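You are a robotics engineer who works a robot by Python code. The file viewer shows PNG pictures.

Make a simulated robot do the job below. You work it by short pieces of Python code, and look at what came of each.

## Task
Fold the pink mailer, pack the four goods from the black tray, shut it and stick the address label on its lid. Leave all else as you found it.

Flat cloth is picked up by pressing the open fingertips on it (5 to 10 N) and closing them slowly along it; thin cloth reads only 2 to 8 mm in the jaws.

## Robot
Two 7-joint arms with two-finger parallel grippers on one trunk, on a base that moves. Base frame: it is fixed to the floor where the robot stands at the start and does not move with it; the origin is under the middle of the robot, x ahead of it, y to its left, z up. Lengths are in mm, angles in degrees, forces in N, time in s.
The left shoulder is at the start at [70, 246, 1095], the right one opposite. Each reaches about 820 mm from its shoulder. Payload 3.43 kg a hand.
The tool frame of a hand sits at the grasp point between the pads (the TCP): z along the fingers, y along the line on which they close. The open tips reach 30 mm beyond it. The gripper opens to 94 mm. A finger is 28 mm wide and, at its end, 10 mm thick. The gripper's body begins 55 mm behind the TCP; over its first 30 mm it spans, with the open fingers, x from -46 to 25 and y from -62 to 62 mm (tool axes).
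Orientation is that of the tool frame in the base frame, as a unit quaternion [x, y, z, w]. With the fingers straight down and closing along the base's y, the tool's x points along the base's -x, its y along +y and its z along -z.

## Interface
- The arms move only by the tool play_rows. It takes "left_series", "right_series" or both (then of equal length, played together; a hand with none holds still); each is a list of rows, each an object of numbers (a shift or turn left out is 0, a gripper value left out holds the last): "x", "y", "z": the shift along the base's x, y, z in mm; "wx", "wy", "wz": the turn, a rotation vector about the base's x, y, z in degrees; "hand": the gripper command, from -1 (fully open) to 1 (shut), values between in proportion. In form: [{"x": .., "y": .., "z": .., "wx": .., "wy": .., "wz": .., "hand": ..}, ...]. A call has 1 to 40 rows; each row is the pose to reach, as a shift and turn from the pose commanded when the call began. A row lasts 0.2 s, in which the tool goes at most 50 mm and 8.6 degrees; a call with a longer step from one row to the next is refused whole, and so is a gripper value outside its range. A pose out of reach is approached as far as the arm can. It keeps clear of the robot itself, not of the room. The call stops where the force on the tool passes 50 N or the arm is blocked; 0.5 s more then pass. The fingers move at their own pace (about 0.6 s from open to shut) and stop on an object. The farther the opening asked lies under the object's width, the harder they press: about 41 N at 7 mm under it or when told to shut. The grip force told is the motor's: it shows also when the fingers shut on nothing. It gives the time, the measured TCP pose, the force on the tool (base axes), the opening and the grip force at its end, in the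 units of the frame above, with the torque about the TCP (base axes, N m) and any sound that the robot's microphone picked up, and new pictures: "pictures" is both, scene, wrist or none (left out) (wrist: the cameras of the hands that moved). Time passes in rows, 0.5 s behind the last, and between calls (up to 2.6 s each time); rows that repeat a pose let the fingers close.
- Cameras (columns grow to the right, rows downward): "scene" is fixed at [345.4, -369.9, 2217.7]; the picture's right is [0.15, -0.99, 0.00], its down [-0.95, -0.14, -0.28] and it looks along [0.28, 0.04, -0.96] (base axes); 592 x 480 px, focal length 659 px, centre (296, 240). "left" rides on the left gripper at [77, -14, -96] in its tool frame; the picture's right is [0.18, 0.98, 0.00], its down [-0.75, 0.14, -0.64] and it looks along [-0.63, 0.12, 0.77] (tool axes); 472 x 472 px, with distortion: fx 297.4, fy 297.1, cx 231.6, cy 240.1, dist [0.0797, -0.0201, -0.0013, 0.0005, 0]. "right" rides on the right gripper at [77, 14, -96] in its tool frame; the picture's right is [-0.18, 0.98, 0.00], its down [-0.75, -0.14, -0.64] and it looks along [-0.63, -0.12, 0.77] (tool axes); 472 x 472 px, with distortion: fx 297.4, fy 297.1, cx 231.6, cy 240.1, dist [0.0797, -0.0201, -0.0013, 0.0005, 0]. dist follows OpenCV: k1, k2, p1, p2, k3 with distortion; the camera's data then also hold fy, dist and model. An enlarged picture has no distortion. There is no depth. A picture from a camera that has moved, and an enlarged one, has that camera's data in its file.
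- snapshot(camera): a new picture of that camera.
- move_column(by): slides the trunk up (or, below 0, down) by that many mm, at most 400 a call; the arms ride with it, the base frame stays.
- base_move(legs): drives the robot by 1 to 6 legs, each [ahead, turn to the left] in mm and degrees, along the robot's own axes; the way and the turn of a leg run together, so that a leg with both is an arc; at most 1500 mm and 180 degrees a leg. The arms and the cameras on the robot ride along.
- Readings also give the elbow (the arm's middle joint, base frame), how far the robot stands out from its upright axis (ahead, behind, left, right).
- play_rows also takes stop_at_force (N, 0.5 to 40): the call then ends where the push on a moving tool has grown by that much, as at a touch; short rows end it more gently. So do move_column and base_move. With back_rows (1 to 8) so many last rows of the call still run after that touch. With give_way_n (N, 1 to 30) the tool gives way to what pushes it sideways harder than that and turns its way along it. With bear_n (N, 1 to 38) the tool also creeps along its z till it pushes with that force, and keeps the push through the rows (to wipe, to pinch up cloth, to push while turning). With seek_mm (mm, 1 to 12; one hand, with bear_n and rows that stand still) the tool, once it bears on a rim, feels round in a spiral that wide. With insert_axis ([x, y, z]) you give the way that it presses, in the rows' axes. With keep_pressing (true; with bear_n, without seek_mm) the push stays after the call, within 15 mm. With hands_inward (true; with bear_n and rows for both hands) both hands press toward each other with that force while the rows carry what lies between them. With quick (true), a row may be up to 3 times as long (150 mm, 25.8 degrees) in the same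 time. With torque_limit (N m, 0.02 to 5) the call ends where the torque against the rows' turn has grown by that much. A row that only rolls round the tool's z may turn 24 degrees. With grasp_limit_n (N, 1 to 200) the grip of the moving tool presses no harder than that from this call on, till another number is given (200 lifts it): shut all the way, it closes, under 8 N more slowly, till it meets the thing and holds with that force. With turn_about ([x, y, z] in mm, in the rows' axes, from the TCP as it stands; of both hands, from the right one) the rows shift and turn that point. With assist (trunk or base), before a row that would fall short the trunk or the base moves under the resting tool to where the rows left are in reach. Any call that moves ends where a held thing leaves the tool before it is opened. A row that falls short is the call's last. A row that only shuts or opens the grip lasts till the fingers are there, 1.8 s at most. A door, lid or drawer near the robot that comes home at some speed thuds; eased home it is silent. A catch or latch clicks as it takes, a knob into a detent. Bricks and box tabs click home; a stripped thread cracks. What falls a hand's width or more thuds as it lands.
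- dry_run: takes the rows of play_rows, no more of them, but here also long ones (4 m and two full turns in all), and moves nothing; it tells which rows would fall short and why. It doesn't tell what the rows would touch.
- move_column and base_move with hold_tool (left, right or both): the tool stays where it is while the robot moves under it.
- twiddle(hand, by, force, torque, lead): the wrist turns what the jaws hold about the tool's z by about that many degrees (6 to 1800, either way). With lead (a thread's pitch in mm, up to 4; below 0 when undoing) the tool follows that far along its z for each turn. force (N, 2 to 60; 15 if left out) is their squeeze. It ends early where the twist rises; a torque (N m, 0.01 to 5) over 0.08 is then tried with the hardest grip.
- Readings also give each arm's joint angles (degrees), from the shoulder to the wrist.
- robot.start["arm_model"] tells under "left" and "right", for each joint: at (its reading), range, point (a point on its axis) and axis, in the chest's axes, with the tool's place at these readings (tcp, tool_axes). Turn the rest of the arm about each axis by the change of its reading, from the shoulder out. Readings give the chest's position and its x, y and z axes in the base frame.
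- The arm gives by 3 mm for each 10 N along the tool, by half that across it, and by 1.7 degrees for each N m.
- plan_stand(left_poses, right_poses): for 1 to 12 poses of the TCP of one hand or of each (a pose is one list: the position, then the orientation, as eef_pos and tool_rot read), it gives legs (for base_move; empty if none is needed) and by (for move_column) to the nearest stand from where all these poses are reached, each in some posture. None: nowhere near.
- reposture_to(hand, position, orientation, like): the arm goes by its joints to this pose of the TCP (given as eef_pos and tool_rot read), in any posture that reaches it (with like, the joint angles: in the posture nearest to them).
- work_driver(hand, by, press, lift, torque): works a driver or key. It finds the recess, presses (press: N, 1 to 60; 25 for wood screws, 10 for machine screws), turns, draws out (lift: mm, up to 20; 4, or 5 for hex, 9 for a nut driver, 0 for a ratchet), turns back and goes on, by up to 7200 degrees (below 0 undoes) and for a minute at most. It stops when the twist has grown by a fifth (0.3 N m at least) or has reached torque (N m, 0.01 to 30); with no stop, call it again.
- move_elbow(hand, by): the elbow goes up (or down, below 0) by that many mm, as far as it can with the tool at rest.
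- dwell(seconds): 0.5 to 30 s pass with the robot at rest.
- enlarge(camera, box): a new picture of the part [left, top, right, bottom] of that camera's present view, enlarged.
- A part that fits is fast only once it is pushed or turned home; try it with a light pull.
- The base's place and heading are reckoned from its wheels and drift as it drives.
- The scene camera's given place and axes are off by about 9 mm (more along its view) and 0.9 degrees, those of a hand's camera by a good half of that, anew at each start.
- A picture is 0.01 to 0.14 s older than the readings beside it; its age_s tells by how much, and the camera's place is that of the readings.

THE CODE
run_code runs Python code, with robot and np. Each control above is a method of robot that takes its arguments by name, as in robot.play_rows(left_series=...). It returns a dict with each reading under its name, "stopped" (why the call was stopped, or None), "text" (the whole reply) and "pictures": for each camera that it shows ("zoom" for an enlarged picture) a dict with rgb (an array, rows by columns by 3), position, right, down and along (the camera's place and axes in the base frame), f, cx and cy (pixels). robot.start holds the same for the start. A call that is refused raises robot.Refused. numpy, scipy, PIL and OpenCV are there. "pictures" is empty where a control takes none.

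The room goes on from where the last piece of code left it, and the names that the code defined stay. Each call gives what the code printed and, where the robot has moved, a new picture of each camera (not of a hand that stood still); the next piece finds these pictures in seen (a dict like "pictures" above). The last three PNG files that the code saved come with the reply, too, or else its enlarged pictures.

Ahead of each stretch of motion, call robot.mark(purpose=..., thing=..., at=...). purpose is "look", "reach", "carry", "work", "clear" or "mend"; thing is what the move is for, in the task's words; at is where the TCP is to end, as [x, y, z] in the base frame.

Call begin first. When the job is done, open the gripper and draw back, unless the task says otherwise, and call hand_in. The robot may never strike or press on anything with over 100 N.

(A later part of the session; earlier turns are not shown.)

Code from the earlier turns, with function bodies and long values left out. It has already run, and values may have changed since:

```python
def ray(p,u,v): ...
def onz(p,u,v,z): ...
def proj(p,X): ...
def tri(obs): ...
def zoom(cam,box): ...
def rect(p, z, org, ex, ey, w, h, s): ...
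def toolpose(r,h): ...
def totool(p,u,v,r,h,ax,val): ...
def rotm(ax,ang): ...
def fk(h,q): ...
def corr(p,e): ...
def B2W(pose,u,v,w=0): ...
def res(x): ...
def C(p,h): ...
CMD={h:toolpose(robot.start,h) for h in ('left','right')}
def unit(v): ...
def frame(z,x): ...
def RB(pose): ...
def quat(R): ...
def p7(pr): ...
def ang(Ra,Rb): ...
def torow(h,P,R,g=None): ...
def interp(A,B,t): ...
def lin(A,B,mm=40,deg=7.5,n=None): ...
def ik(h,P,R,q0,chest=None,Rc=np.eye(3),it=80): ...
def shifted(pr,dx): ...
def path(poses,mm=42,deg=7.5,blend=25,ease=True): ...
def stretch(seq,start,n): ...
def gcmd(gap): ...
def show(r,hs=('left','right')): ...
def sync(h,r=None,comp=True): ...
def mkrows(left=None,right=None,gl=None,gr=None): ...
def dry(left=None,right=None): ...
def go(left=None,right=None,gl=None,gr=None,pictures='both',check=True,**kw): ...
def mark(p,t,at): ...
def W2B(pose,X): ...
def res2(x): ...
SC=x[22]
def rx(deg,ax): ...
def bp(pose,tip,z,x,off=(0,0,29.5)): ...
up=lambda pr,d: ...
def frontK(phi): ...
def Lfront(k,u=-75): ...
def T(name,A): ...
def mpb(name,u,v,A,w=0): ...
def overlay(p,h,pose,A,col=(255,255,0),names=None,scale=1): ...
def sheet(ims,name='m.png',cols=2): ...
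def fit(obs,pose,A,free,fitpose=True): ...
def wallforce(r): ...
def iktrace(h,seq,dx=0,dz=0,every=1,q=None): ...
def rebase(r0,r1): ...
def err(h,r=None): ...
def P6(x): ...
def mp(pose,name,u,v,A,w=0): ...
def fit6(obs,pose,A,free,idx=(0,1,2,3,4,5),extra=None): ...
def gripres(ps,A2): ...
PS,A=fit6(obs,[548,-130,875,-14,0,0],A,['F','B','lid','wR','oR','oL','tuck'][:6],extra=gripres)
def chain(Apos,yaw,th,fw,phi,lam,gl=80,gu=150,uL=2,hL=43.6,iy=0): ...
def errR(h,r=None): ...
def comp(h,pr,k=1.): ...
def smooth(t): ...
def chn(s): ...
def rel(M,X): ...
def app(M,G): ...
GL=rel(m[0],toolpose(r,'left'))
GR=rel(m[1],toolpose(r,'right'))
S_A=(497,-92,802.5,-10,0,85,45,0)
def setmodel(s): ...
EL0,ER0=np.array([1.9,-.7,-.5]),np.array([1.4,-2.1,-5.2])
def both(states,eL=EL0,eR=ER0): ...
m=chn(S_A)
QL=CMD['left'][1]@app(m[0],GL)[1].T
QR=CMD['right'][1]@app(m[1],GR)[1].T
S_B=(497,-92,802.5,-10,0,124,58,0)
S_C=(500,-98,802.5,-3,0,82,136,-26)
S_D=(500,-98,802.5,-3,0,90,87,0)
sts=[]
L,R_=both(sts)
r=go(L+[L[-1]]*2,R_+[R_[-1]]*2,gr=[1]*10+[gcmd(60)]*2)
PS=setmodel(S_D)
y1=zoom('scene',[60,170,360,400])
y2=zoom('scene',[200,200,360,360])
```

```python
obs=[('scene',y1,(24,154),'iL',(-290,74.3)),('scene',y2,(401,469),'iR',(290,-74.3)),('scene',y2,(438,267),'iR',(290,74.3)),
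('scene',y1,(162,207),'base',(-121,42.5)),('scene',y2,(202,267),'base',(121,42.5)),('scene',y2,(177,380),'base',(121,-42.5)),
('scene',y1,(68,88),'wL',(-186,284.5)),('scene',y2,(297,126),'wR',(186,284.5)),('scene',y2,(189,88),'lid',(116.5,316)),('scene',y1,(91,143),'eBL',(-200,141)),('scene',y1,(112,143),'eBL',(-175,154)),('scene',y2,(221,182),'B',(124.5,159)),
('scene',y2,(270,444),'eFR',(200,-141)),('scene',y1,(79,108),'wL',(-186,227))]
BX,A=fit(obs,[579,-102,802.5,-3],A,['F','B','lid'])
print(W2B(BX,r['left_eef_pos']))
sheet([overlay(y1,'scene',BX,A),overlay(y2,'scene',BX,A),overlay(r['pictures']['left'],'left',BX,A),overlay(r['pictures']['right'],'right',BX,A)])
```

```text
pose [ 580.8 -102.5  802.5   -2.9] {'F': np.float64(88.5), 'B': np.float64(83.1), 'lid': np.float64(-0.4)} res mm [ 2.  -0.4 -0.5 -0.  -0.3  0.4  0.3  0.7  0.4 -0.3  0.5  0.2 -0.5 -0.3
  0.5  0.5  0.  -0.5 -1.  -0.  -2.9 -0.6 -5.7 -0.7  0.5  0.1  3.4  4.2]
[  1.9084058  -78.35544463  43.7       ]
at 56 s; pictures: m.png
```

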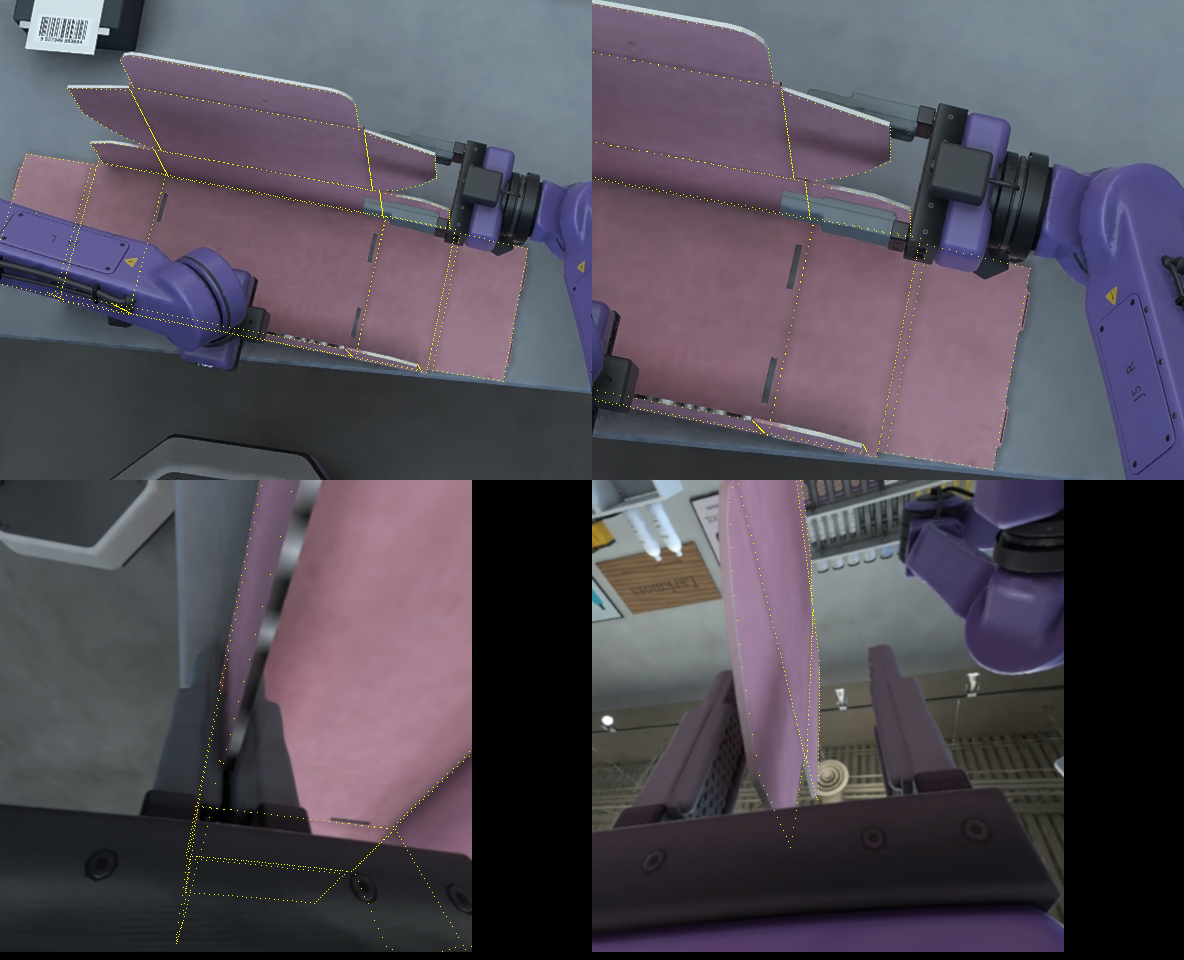

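```python
def dirv(tilt,yaw,m=1):
    "finger direction: leaning in from side m (1 right, -1 left) by tilt; yaw>0 points it toward the back"
    t,y=np.radians(tilt),np.radians(yaw);return np.array([-m*np.sin(t)*np.cos(y),np.sin(t)*np.sin(y),-np.cos(t)])
TIPS=np.array([[sx*13.5,sy*sy_,z] for sx in(-1,1) for sy in(-1,1) for sy_,z in((7.5,29.5),(10.5,26))])
def touch(pose,X,n,z,x,gap=2.0,pts=TIPS):
    "pose whose tip is near box point X and just touches, from behind, the plane through X that it pushes along n"
    R=frame(z,x);n=unit(n);sup=pts@R.T@n;wt=np.exp((sup-sup.max())/1.5);c=(wt@pts)/wt.sum()
    P=np.array(X,float)-R@c;P=P-n*((P+R@pts[sup.argmax()]-X)@n+gap)
    return B2W(pose,*P),RB(pose)@R
def earpush(pose,name,psi,z,x,rho=50,h=32,A_=None):
    A2=dict(A_ or A);A2[name]=psi;m=1 if name[-1]=='R' else -1;sv=1 if name[1]=='B' else -1
    R,t=T(name,A2);X=mpb(name,m*(124.5+rho/SC),sv*(80.5+h/SC),A2,-1)
    return touch(pose,X,R[:,2],z,x)
def fixR(seq,h,e=None):
    e=err(h) if e is None else e;return [(p[0]-e,p[1]) for p in seq]
def eBR(psi):
    yw=np.interp(psi,[0,60,135],[-5,0,25]);z=dirv(45,yw);A2=dict(A,B=np.interp(psi,[0,40,100,135],[83,88,87,85]))
    return earpush(BX,'eBR',psi,z,(np.sin(np.radians(yw))*-1,-1,0),A_=A2)
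E0=eBR(-12)
Rout=(CMD['right'][0]+RB(BX)@[92,8,0],CMD['right'][1])
Emid=(E0[0]+RB(BX)@[45,4,35],E0[1])
pr=path([CMD['right'],Rout,Emid,fixR([E0],'right',np.array([0,-1.5,-3.5]))[0]],blend=40,deg=8)
print(len(pr),[W2B(BX,p[0]+p[1]@[0,0,29.5]).round(0) for p in pr])
dry(None,pr+[eBR(p) for p in range(0,136,15)])
mark('reach','right back ear of the pink mailer',E0[0])
r=go(right=pr,gr=[gcmd(60)]*3+[gcmd(30),.96])
y2=zoom('scene',[200,200,360,360]);sheet([overlay(y2,'scene',BX,A),overlay(r['pictures']['right'],'right',BX,A)])
```

```text
16 [array([143.,  87., 163.]), array([183.,  90., 163.]), array([210.,  95., 156.]), array([211.,  98., 148.]), array([211., 101., 140.]), array([211., 103., 132.]), array([211., 105., 123.]), array([211., 107., 115.]), array([211., 109., 107.]), array([211., 110.,  98.]), array([211., 111.,  90.]), array([212., 112.,  82.]), array([212., 113.,  75.]), array([210., 113.,  65.]), array([182., 110.,  42.]), array([167., 109.,  31.])]
dry: every row is in reach
t 59.3 stopped: None
  left P [ 502.4 -100.4  846.2] err [ 3.5 -0.5  0.2] 0.4 F [0.5, 0.2, 0.7] M [0.11, 0.0, 0.08] gap 7.1 41.3 q [83.0, 3.7, 86.3, 101.3, -64.6, -105.5, 38.4]
  right P [ 681.7 -296.2  851.4] err [-0.2 -0.7 -3.3] 0.9 F [0.0, 0.2, 0.5] M [-0.01, 0.02, -0.01] gap 1.7 0.0 q [101.3, 63.6, 57.3, 84.0, -12.7, -75.8, 15.6]
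  extra {"right joints allow a turn about the tool's z of": [190.0, -200.0]}
at 59 s; pictures: scene, right, m.png
```

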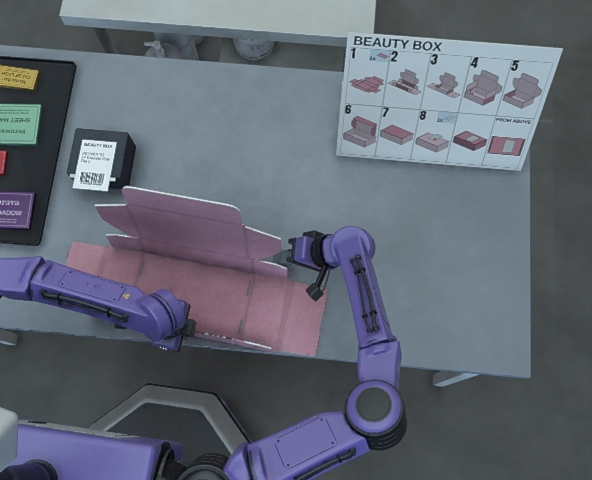

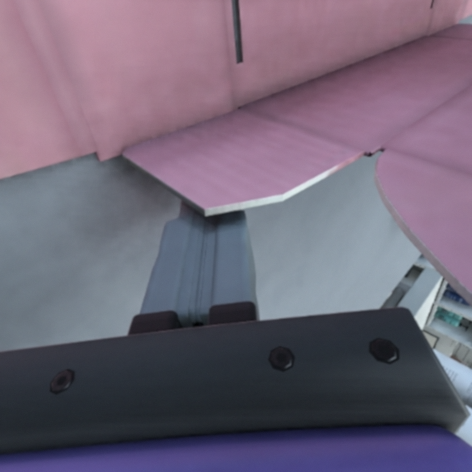

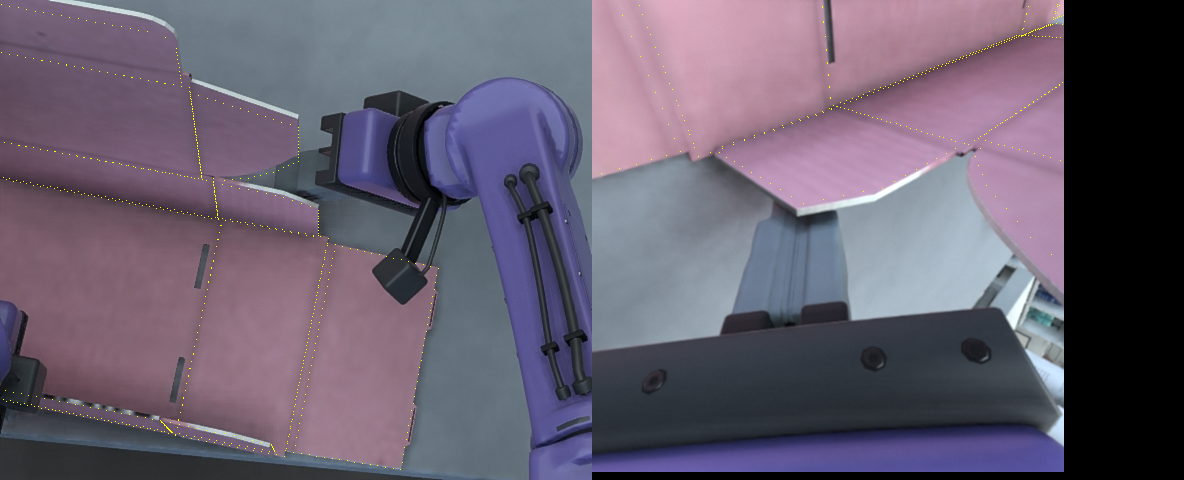

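```python
e=np.array([0,-1,-3.])
seq=fixR([eBR(p) for p in (-2,12,28,45,62,78,94,108,120,129,134,134,134)],'right',e)
mark('work','right back ear of the pink mailer',seq[-1][0])
r=go(right=seq)
y2=zoom('scene',[200,200,360,360]);A2=dict(A,eBR=134);pr_=r['pictures']['right']
sheet([overlay(y2,'scene',BX,A2),overlay(pr_,'right',BX,A2)])
```

```text
t 61.9 stopped: None
  left P [ 502.4 -100.1  846.2] err [ 3.5 -0.2  0.2] 0.6 F [0.3, 2.0, 0.5] M [-0.09, -0.04, 0.24] gap 7.2 41.5 q [83.0, 3.8, 86.3, 101.3, -64.6, -105.5, 38.6]
  right P [ 597.3 -212.2  850.5] err [ 0.4 -1.9 -2.6] 0.7 F [-1.3, -1.6, 0.2] M [0.0, -0.01, -0.07] gap 1.5 0.0 q [112.3, 82.9, 46.8, 126.7, -67.0, -35.7, 62.8]
  extra {'left_mean force': [0.12, 1.37, 0.2], 'right_mean force': [0.1, -1.33, 0.21], "right joints allow a turn about the tool's z of": [110.0, -230.0]}
at 62 s; pictures: scene, right, m.png
```

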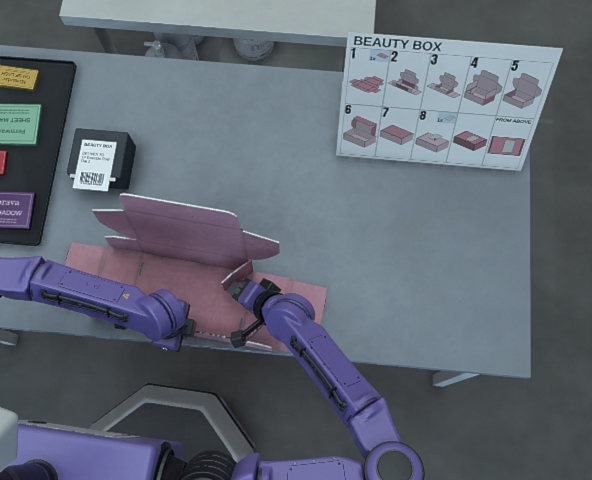

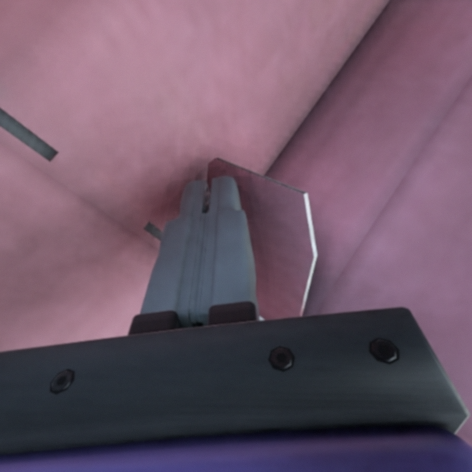

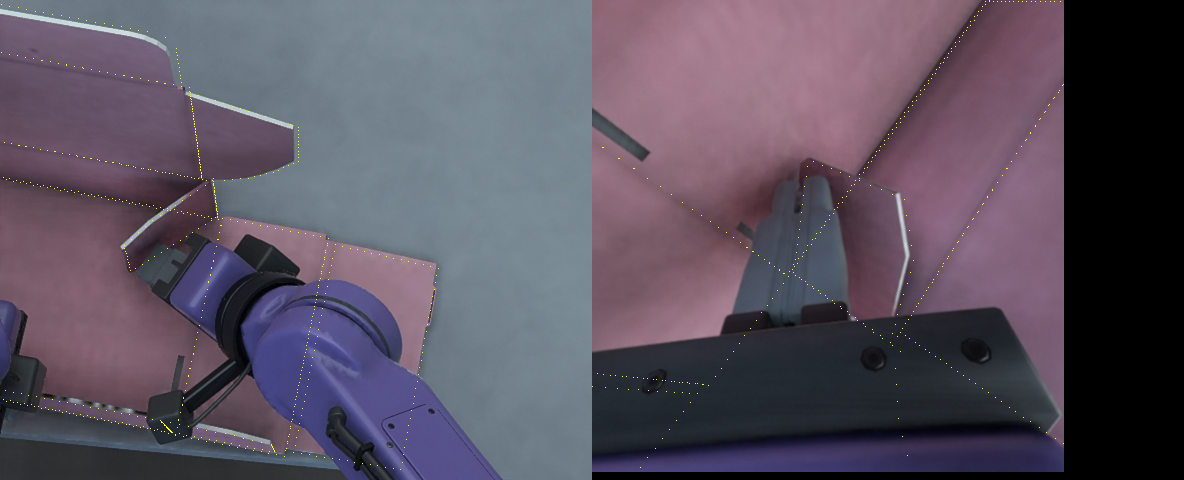

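```python
A['F']=89.5
def eFR(psi):
    yw=np.interp(psi,[0,135],[15,-5]);z=dirv(40,yw)
    return earpush(BX,'eFR',psi,z,(np.sin(np.radians(yw))*-1,-1,0))
F0=eFR(-12);zz=dirv(42,15);xx=(-.26,-1,0)
W1=bp(BX,(150,20,36),dirv(44,20),xx);W2=bp(BX,(222,-55,48),zz,xx);W3=bp(BX,(218,-112,42),zz,xx)
pr=fixR(path([(CMD['right'][0]+e,CMD['right'][1]),W1,W2,W3,F0],blend=30,mm=32),'right',e)
print([W2B(BX,p[0]+p[1]@[0,0,29.5]).round(0) for p in pr])
dry(None,pr+[eFR(p) for p in range(0,136,15)])
mark('reach','right front ear of the pink mailer',F0[0])
r=go(right=pr)
y2=zoom('scene',[200,200,360,360]);A2=dict(A,eBR=90);pr_=r['pictures']['right']
sheet([overlay(y2,'scene',BX,A2),overlay(pr_,'right',BX,A2)])
```

```text
[array([103.,  28.,  32.]), array([131.,  22.,  36.]), array([157.,  10.,  40.]), array([178., -10.,  44.]), array([198., -31.,  47.]), array([214., -55.,  49.]), array([219., -83.,  48.]), array([ 206., -106.,   42.]), array([ 179., -107.,   35.]), array([ 167., -105.,   31.])]
dry: every row is in reach
t 64.4 stopped: None
  left P [ 502.4 -100.3  846.2] err [ 3.5 -0.4  0.2] 0.3 F [-0.2, 0.4, -0.2] M [0.03, -0.07, -0.01] gap 7.1 41.1 q [82.8, 3.8, 86.3, 101.3, -64.8, -105.4, 38.3]
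  right P [ 460.6 -284.2  850.8] err [-0.5 -2.1 -5.5] 0.8 F [-0.8, -0.5, -0.9] M [-0.01, -0.01, 0.01] gap 1.6 0.0 q [104.4, 120.8, 57.1, 141.4, -58.0, -69.9, 49.0]
  extra {"right joints allow a turn about the tool's z of": [130.0, -240.0]}
at 64 s; pictures: scene, right, m.png
```

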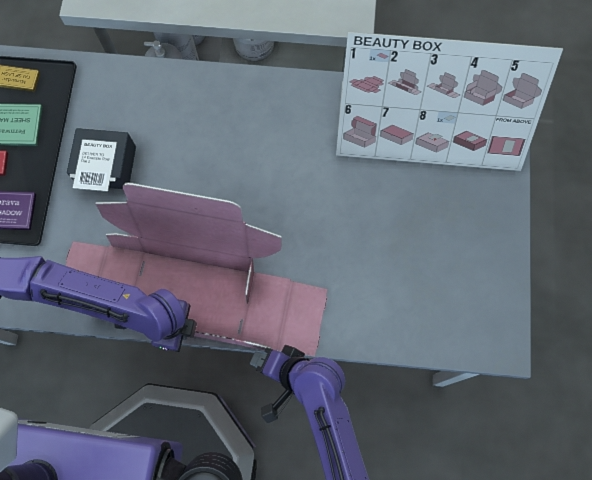

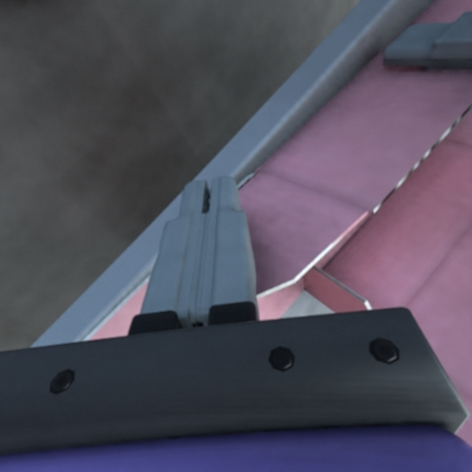

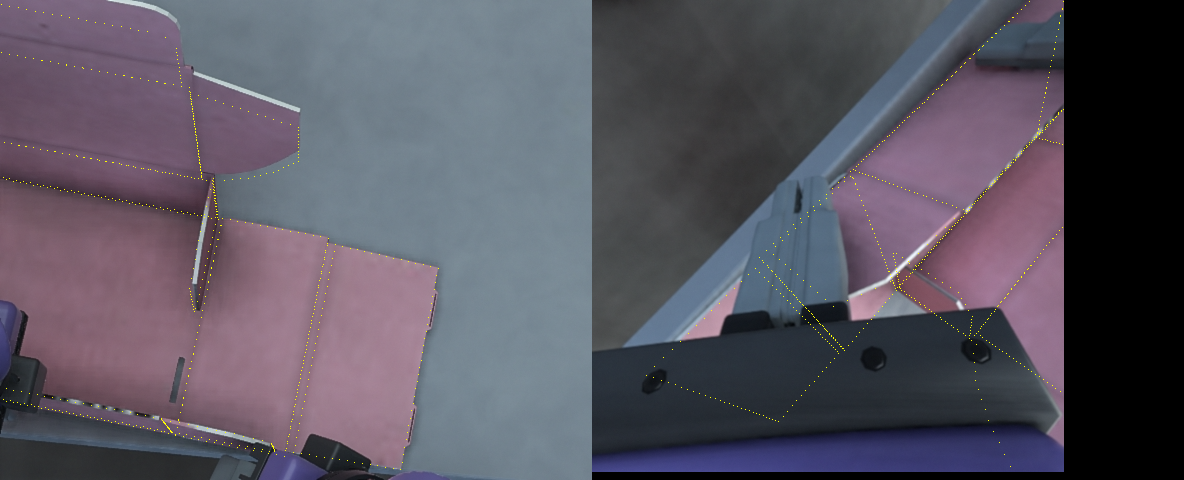

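```python
e=np.array([0,-1.8,-4.5])
seq=fixR([eFR(p) for p in (-2,12,28,45,62,78,94,108,119,128,132,132,132,124,108,92,80)],'right',e)
W1=bp(BX,(175,-22,50),dirv(42,-3),(0,-1,0))
seq+=fixR([W1],'right',e)
mark('work','right front ear of the pink mailer',seq[11][0])
r=go(right=seq)
y2=zoom('scene',[200,180,360,360]);A.update(eBR=90,eFR=90,B=80);pr_=r['pictures']['right'];y1=zoom('scene',[60,170,260,370])
sheet([overlay(y1,'scene',BX,A),overlay(y2,'scene',BX,A),overlay(pr_,'right',BX,A),pr_['rgb']])
```

```text
t 68.6 stopped: None
  left P [ 502.5 -100.4  846.2] err [ 3.6 -0.5  0.2] 0.3 F [0.2, -0.2, 0.4] M [0.13, -0.08, -0.1] gap 7.1 41.4 q [82.8, 3.8, 86.3, 101.3, -64.8, -105.4, 38.2]
  right P [ 548.9 -295.7  874. ] err [-1.  -1.6 -4.9] 1.0 F [0.1, -0.3, 0.2] M [-0.02, 0.01, 0.01] gap 1.6 0.1 q [114.1, 94.0, 53.4, 118.3, -34.6, -77.7, 36.3]
  extra {"right joints allow a turn about the tool's z of": [130.0, -210.0]}
at 69 s; pictures: scene, right, m.png
```

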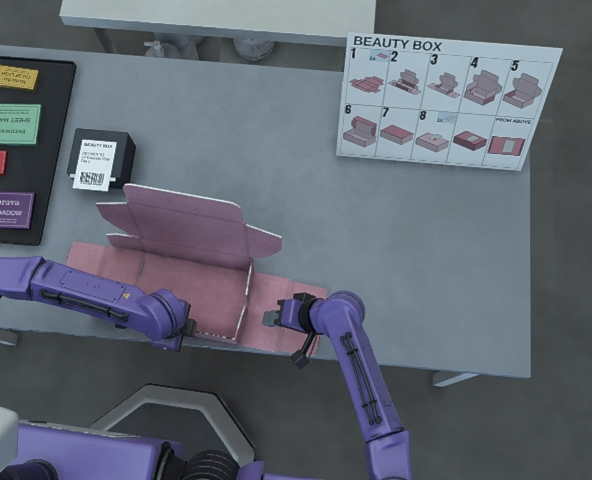

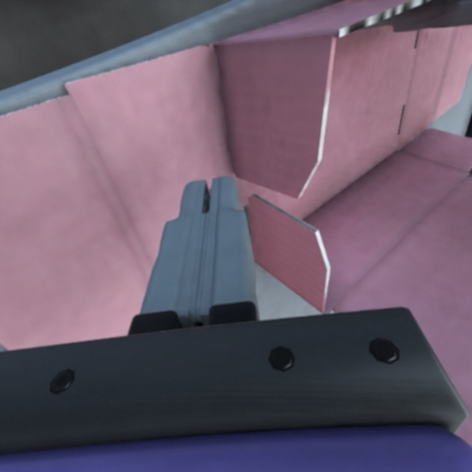

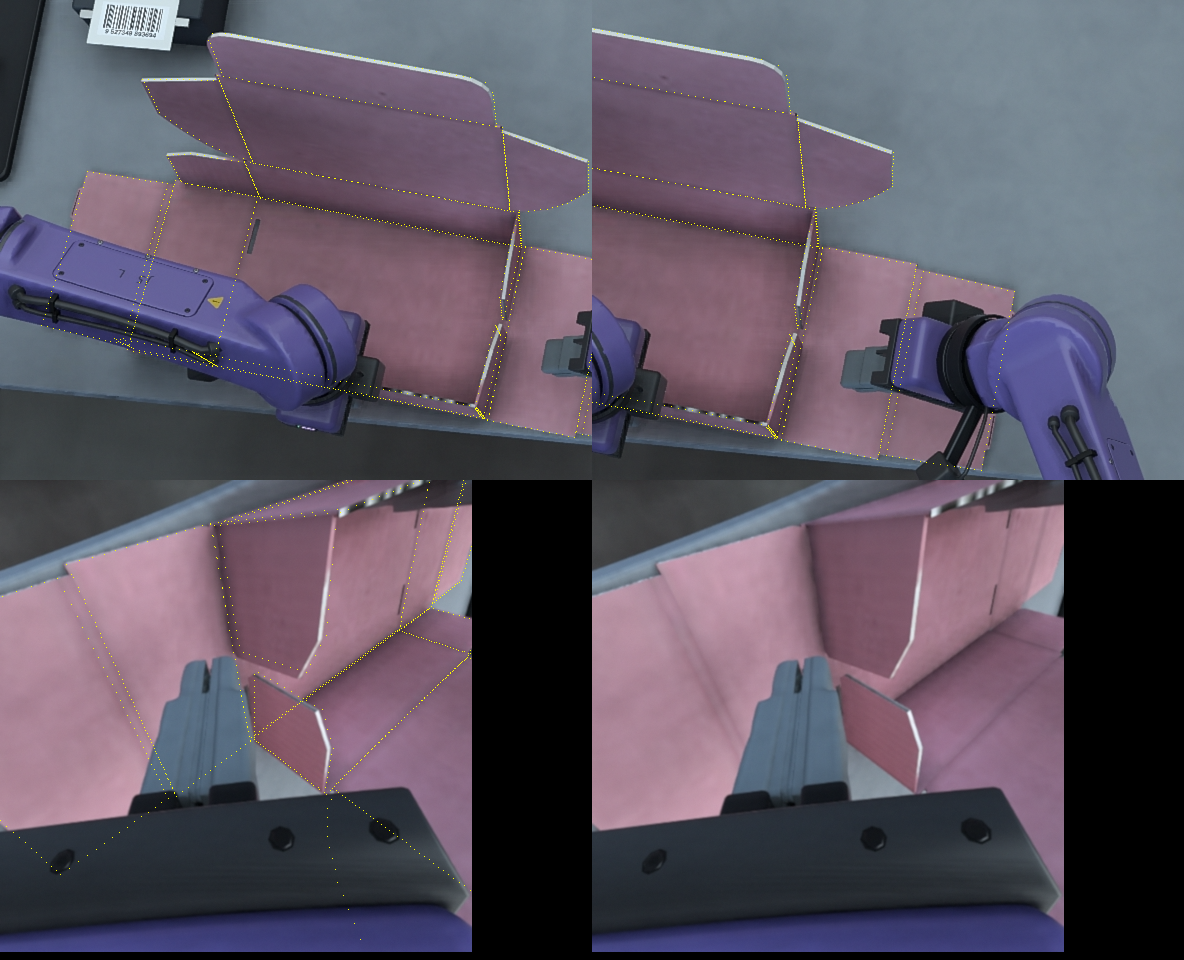

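```python
def finger_pts(gap,sgn=1):
    g=gap/2;return np.array([[sx*13.5,sgn*(g+y),z] for sx in(-1,1) for y,z in((0.3,29.5),(6.5,29.5),(9.7,26))])
def sidepose(pose,m,tho,alpha,tilt,gap,rho=52,v=0,off=2.0):
    sd='R' if m==1 else 'L';A2=dict(A);A2['o'+sd]=tho;A2['r'+sd]=alpha/2;A2['i'+sd]=alpha/2
    R,t=T('i'+sd,A2);X=mpb('i'+sd,m*(213+rho/SC),v,A2,-1)
    return touch(pose,X,R[:,2],dirv(tilt,0,m),(0,-1,0),gap=off,pts=finger_pts(gap,m))
def toolpt(pose,pr,pt): return W2B(pose,pr[0]+pr[1]@np.array(pt,float))
Lflat=CMD['left']
def rolled(L,pose,m,deg,lift):
    Q=rx(-m*deg,RB(pose)[:,1]);return L[0]+[0,0,lift],Q@L[1]
Lroll=rolled(Lflat,BX,1,7.5,29)
print((Lroll[1]@Lflat[1].T@RB(BX)[:,0]))
xx=(0,-1,0)
W=[bp(BX,(255,-12,88),dirv(47,0),xx),bp(BX,(325,0,72),dirv(53,0),xx),bp(BX,(318,0,30),dirv(55,0),xx),bp(BX,(268,0,16),dirv(55,0),xx)]
pr=fixR(path([(CMD['right'][0]+e,CMD['right'][1])]+W,blend=30,mm=30),'right',e)
n=len(pr);pl=[interp(Lflat,Lroll,smooth(np.clip((i-1)/(n-5),0,1))) for i in range(1,n+1)]
print([toolpt(BX,p,(0,0,29.5)).round(0) for p in pr])
plan=[(18,17,55,2),(30,28,52,2),(43,41,48,2),(58,41,43,20),(74,41,38,42),(90,43,34,60),(90,70,25,70),(90,90,18,72),(90,115,10,62),(90,135,4,49)]
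sp=[sidepose(BX,1,*p) for p in plan]
for p,q in zip(plan,sp):print(p,toolpt(BX,q,(0,p[3]/2,29.5)).round(0),toolpt(BX,q,(0,-p[3]/2,29.5)).round(0))
dry([Lflat]*len(sp),sp)
mark('reach','right side wall of the pink mailer',W[-1][0])
r=go(pl,pr)
y2=zoom('scene',[200,200,380,380]);sheet([y2['rgb'],r['pictures']['right']['rgb']])
```

```text
[-0.05029877 -0.99016814  0.13052619]
[array([186., -20.,  61.]), array([210., -17.,  72.]), array([234., -14.,  83.]), array([260., -11.,  88.]), array([285.,  -7.,  85.]), array([309.,  -2.,  77.]), array([318.,  -0.,  54.]), array([303.,  -0.,  33.]), array([278.,  -0.,  24.]), array([266.,  -0.,  20.])]
(18, 17, 55, 2) [252.  -0.  44.] [253.   0.  43.]
(30, 28, 52, 2) [231.   0.  76.] [232.   0.  75.]
(43, 41, 48, 2) [197.   0. 102.] [198.   0. 101.]
(58, 41, 43, 20) [167.  -0. 117.] [182.  -0. 103.]
(74, 41, 38, 42) [132.   0. 124.] [165.   0.  98.]
(90, 43, 34, 60) [ 94.  -0. 119.] [144.  -0.  86.]
(90, 70, 25, 70) [ 77.   0. 101.] [140.   0.  71.]
(90, 90, 18, 72) [71. -0. 83.] [140.  -0.  61.]
(90, 115, 10, 62) [73.  0. 60.] [134.  -0.  50.]
(90, 135, 4, 49) [82. -0. 44.] [131.  -0.  41.]
dry: every row is in reach
t 71.1 stopped: None
  left P [500.5 -99.5 875.6] err [1.6 0.4 0.6] 0.2 F [1.0, 0.3, -0.3] M [0.23, -0.03, 0.04] gap 7.1 40.9 q [82.6, 8.7, 91.1, 106.6, -66.0, -102.1, 36.6]
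  right P [ 565.8 -394.2  835.8] err [-0.1 -1.7 -4.1] 0.9 F [0.3, 0.6, -0.2] M [0.01, 0.0, 0.0] gap 1.6 0.0 q [111.8, 91.8, 45.5, 94.4, -9.8, -85.7, 8.9]
  extra {"left joints allow a turn about the tool's z of": [230.0, -180.0], "right joints allow a turn about the tool's z of": [160.0, -180.0]}
at 71 s; pictures: scene, right, left, m.png
```

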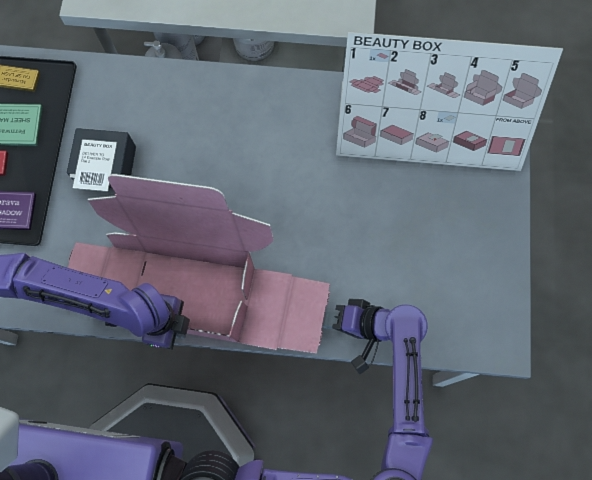

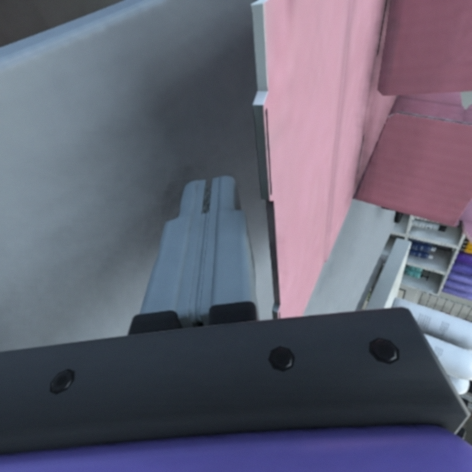

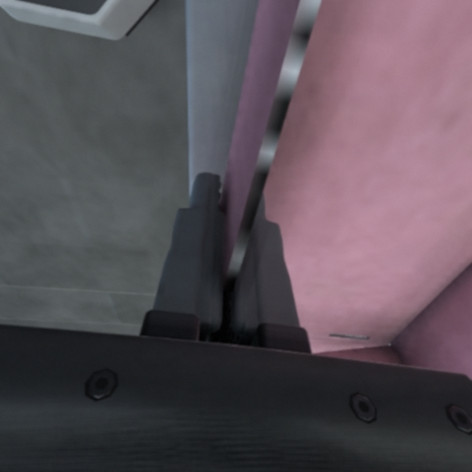

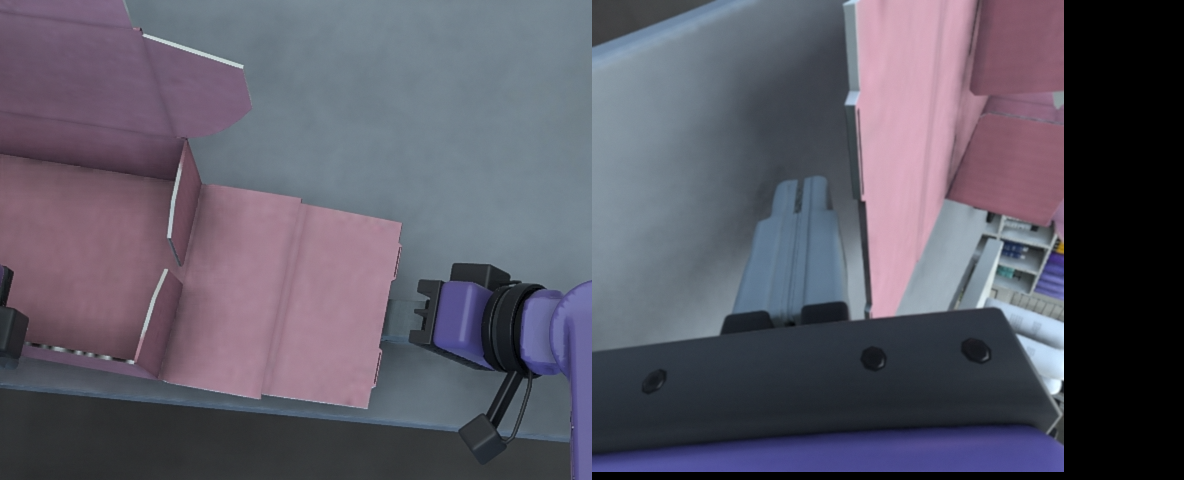

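```python
e=np.array([0,-1.7,-4.3])
plan=[(12,11,55,2),(18,17,55,2),(24,23,54,2),(30,28,52,2),(36,34,50,2),(43,40,48,2),(50,41,46,2),(58,41,43,14),(66,41,41,28),(74,41,38,42),(82,42,36,54),(88,44,34,62),(90,50,32,64),(90,54,31,64),(90,54,31,64)]
sp=fixR([sidepose(BX,1,*p) for p in plan],'right',e)
sp[0]=interp(CMD['right'],sp[1],.45)
pl=[interp(Lroll,Lflat,smooth(min(1,(i+1)/5))) for i in range(len(sp))]
gs=[gcmd(p[3]) for p in plan];gs=[gs[0]]+gs[:-1]
mark('work','right side wall of the pink mailer',sp[-1][0])
r=go(pl,sp,gr=gs)
A.update(oR=90,rR=27,iR=27)
y2=zoom('scene',[170,190,340,360]);pr_=r['pictures']['right'];sheet([y2['rgb'],overlay(y2,'scene',BX,A),overlay(pr_,'right',BX,A),overlay(r['pictures']['left'],'left',BX,A)])
```

```text
t 74.5 stopped: None
  left P [ 500.1 -100.   846.6] err [ 1.2 -0.1  0.6] 0.7 F [0.5, 2.5, 0.4] M [-0.34, -0.01, 0.15] gap 7.2 41.3 q [82.9, 3.9, 86.4, 101.6, -64.8, -105.6, 38.8]
  right P [ 574.7 -231.   923.9] err [ 0.5 -1.9 -4.4] 0.9 F [-0.8, -2.7, 0.6] M [0.01, 0.01, -0.01] gap 66.5 0.1 q [120.8, 79.9, 56.8, 123.5, -42.6, -76.1, 59.6]
  extra {"left joints allow a turn about the tool's z of": [230.0, -170.0], "right joints allow a turn about the tool's z of": [110.0, -230.0]}
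at 75 s; pictures: scene, right, left, m.png
```

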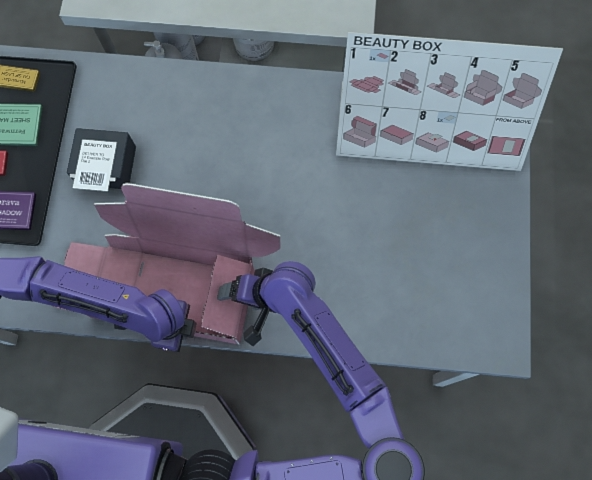

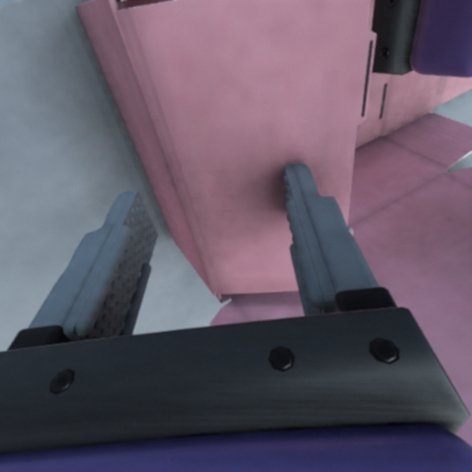

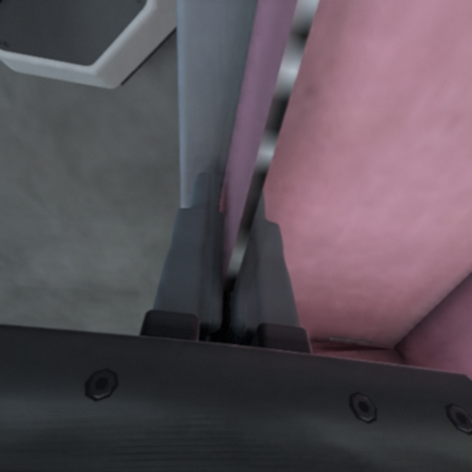

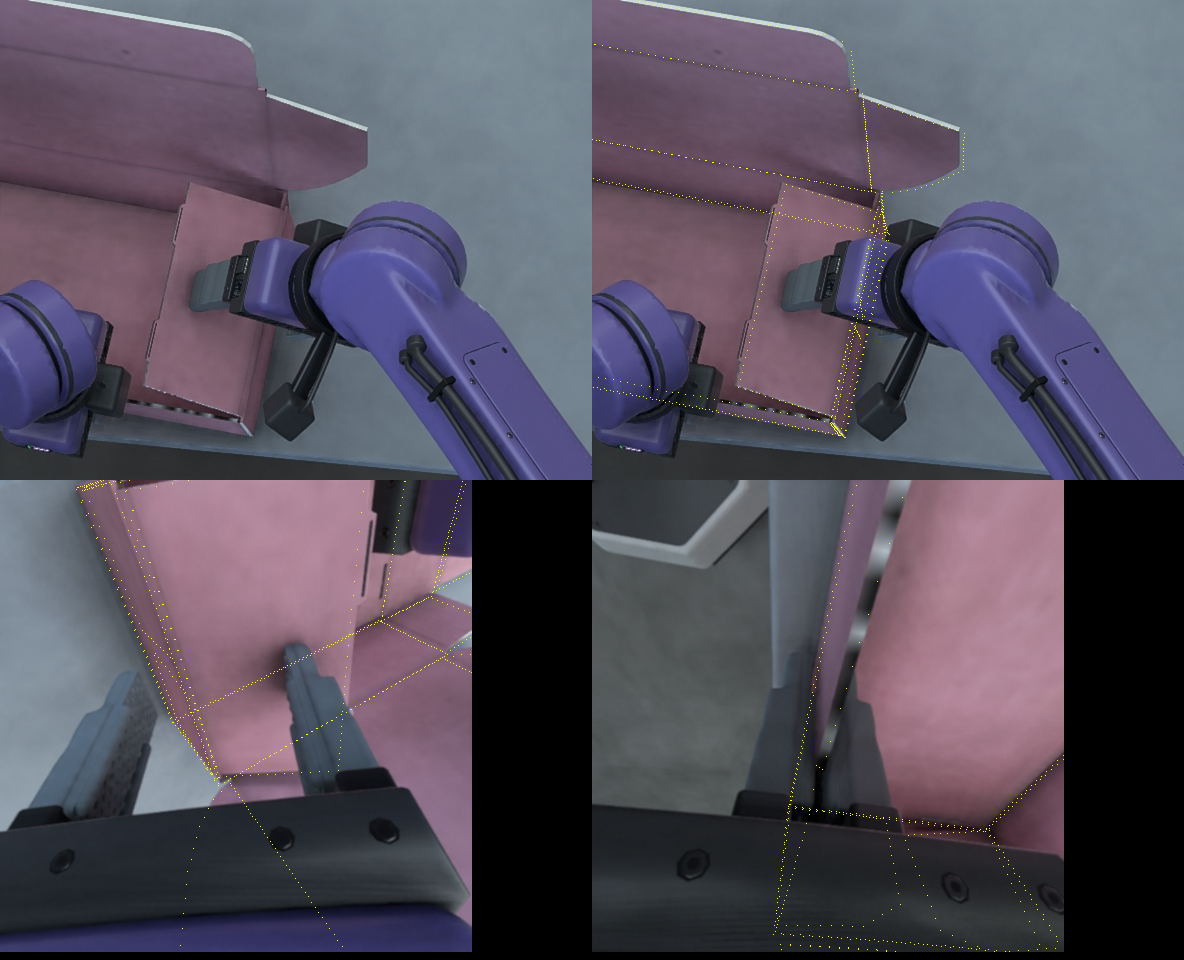

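```python
def gapfor(m,alpha,tilt,c,rho=52):
    q=sidepose(BX,m,90,alpha,tilt,40,rho);Q=toolpt(BX,q,(0,m*20,29.5))
    return (129.1+c-m*Q[0])/np.cos(np.radians(tilt))
al=[62,72,82,92,102,112,122,131,138]
tl=np.interp(al,[54,70,90,115,138],[31,25,18,9,2]);cs=np.interp(al,[54,90,115,138],[13,8,4,3])
plan=[(90,a_,t_,gapfor(1,a_,t_,c_)) for a_,t_,c_ in zip(al,tl,cs)];print(np.round(plan,1))
gp=[70,70,70,70,66,62,57,52,48]
plan=[(90,a_,t_,g_) for a_,t_,g_ in zip(al,tl,gp)]+[(90,138,2,48)]*2
sp=fixR([sidepose(BX,1,*p) for p in plan],'right',e)
print([toolpt(BX,(q[0]+e,q[1]),(0,-p[3]/2,29.5)).round(0) for p,q in zip(plan,sp)])
gs=[gcmd(p[3]) for p in plan];gs=[gs[0]]+gs[:-1]
mark('work','right side wall of the pink mailer',sp[-1][0])
r=go(None,sp,gr=gs)
A.update(oR=90,rR=69,iR=69)
y2=zoom('scene',[170,190,340,360]);pr_=r['pictures']['right'];pl_=robot.snapshot(camera='left')['pictures']['left']
sheet([y2['rgb'],overlay(y2,'scene',BX,A),overlay(pr_,'right',BX,A),pl_['rgb']])
```

```text
[[ 90.   62.   28.   68.1]
 [ 90.   72.   24.3  69.7]
 [ 90.   82.   20.8  70.1]
 [ 90.   92.   17.3  69. ]
 [ 90.  102.   13.7  66.2]
 [ 90.  112.   10.1  62. ]
 [ 90.  122.    6.9  57.3]
 [ 90.  131.    4.1  52.4]
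 [ 90.  138.    2.   47.9]]
[array([143.,   0.,  74.]), array([140.,   0.,  70.]), array([138.,   0.,  66.]), array([138.,  -0.,  61.]), array([135.,   0.,  57.]), array([134.,   0.,  52.]), array([132.,   0.,  48.]), array([132.,  -0.,  44.]), array([132.,   0.,  41.]), array([132.,   0.,  41.]), array([132.,   0.,  41.])]
t 77.4 stopped: None
  left P [ 499.8 -100.5  846.7] err [ 0.9 -0.6  0.7] 0.4 F [0.6, -1.2, 0.5] M [-0.2, -0.06, 0.06] gap 7.2 41.3 q [82.4, 3.7, 86.1, 101.3, -65.4, -105.4, 38.5]
  right P [ 576.6 -211.1  874.2] err [ 1.4 -1.2 -3.5] 0.8 F [-0.4, 1.3, 2.5] M [0.08, 0.01, 0.0] gap 47.8 1.3 q [119.2, 57.3, 52.4, 123.7, -59.1, -83.3, 86.6]
  extra {'left_mean force': [0.49, -0.22, 0.36], 'right_mean force': [-0.48, 0.99, 2.3], "right joints allow a turn about the tool's z of": [180.0, -270.0]}
at 77 s; pictures: scene, right, m.png
```

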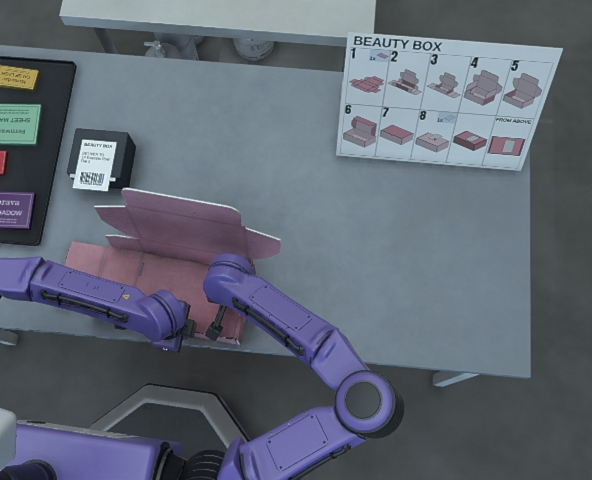

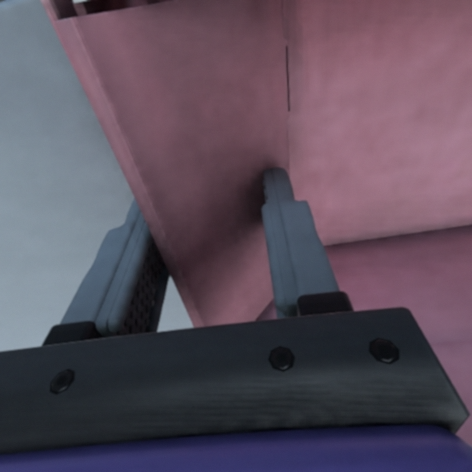

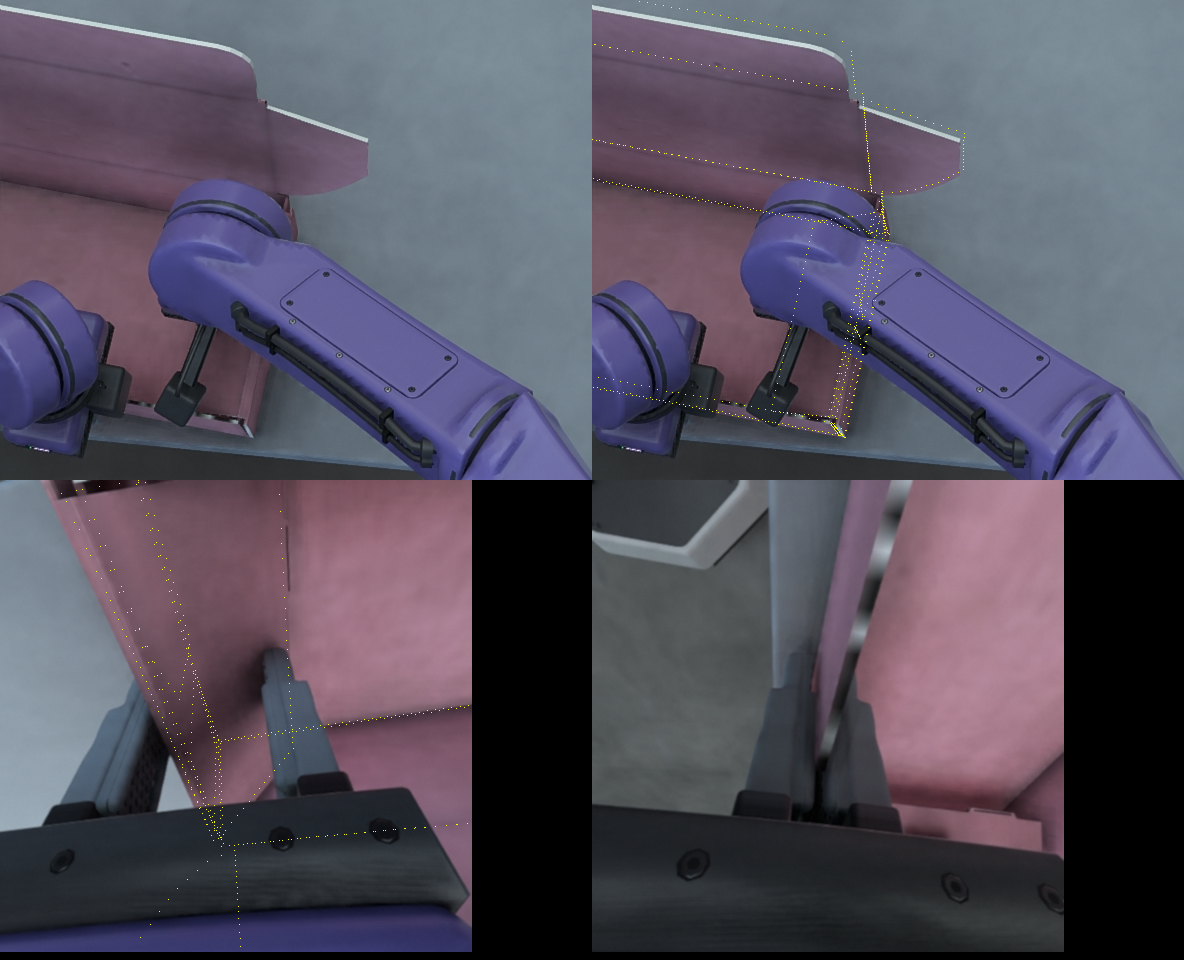

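```python
e=np.array([1,-1.2,-3.5])
def clampose(pose,m,gap,w=35,uo=129.6,v=0,tilt=0): return bp(pose,(m*uo,v,w),dirv(tilt,0,m),(0,-1,0),off=(0,-m*gap/2,29.5))
gp=[42,36,30,24,19,14,10,10,10]
sp=fixR([clampose(BX,1,max(g,13),w) for g,w in zip(gp,[39,37,36,35,35,35,35,35,35])],'right',e)
gs=[gcmd(48)]+[gcmd(g) for g in gp[:-1]]
mark('work','right side wall of the pink mailer',sp[-1][0])
r=go(None,sp,gr=gs)
print(r['text'][:900])
A.update(oR=90,rR=90,iR=90,B=83)
y2=zoom('scene',[170,190,340,360]);pr_=r['pictures']['right'];pl_=robot.snapshot(camera='left')['pictures']['left']
sheet([y2['rgb'],overlay(y2,'scene',BX,A),overlay(pr_,'right',BX,A),pl_['rgb']])
```

```text
t 79.6 stopped: None
  left P [ 500.9 -101.6  846.4] err [ 2.  -1.7  0.4] 0.4 F [1.2, -3.3, 0.0] M [-0.22, -0.05, -0.07] gap 7.1 41.0 q [82.4, 3.6, 86.2, 101.2, -65.4, -105.4, 38.3]
  right P [ 573.4 -225.6  867. ] err [-0.1 -1.4 -3.5] 0.2 F [-1.8, 3.2, 2.9] M [0.11, -0.12, -0.18] gap 13.7 20.0 q [118.5, 59.2, 51.9, 124.1, -60.7, -84.9, 86.7]
  extra {'left_mean force': [0.66, -4.01, -0.1], 'right_mean force': [-1.01, 3.41, 2.9], "right joints allow a turn about the tool's z of": [180.0, -260.0]}
clock: 79.6
left_eef_pos: [500.9, -101.6, 846.4]
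left_tool_rot: [0.725, 0.689, 0.0, 0.003]
left_force: [1.2, -3.3, 0.0]
left_mean force: [0.66, -4.01, -0.1]
left_moment: [-0.22, -0.05, -0.07]
left_finger_gap: 7.1
left_finger_force: 41.0
left_joint angles: [82.4, 3.6, 86.2, 101.2, -65.4, -105.4, 38.3]
left_elbow: [520.1, 237.5, 1058.3]
right_eef_pos: [573.4, -225.6, 867.0]
right_tool_rot: [0.024, 1.0, -0.001, -0.001]
right_force: [-1.8, 3.2, 2.9]
right_mean force: [-1.01, 3.41, 2.9]
right_moment: [0.11, -0.12, -0.18]
right_finger_gap: 13.7
right_finger_force: 20.0
right_joint angles: [118.5, 59.2, 51.9, 124.1, -60.7, -84.9, 86.7]
right_elbow: [386.8, -480.3, 1163.4]
right joints allow a turn about the tool's z of: [180.0, -260.0]
trunk travel left (down, up): [-675.0, 165.0]
robot x, y, heading: [157.7, -2.5, 0.0]
stands out: [470.0, 272.0, 309.0, 559.0]
chest position: [158.0, -1.7, 1097
at 80 s; pictures: scene, right, m.png
```

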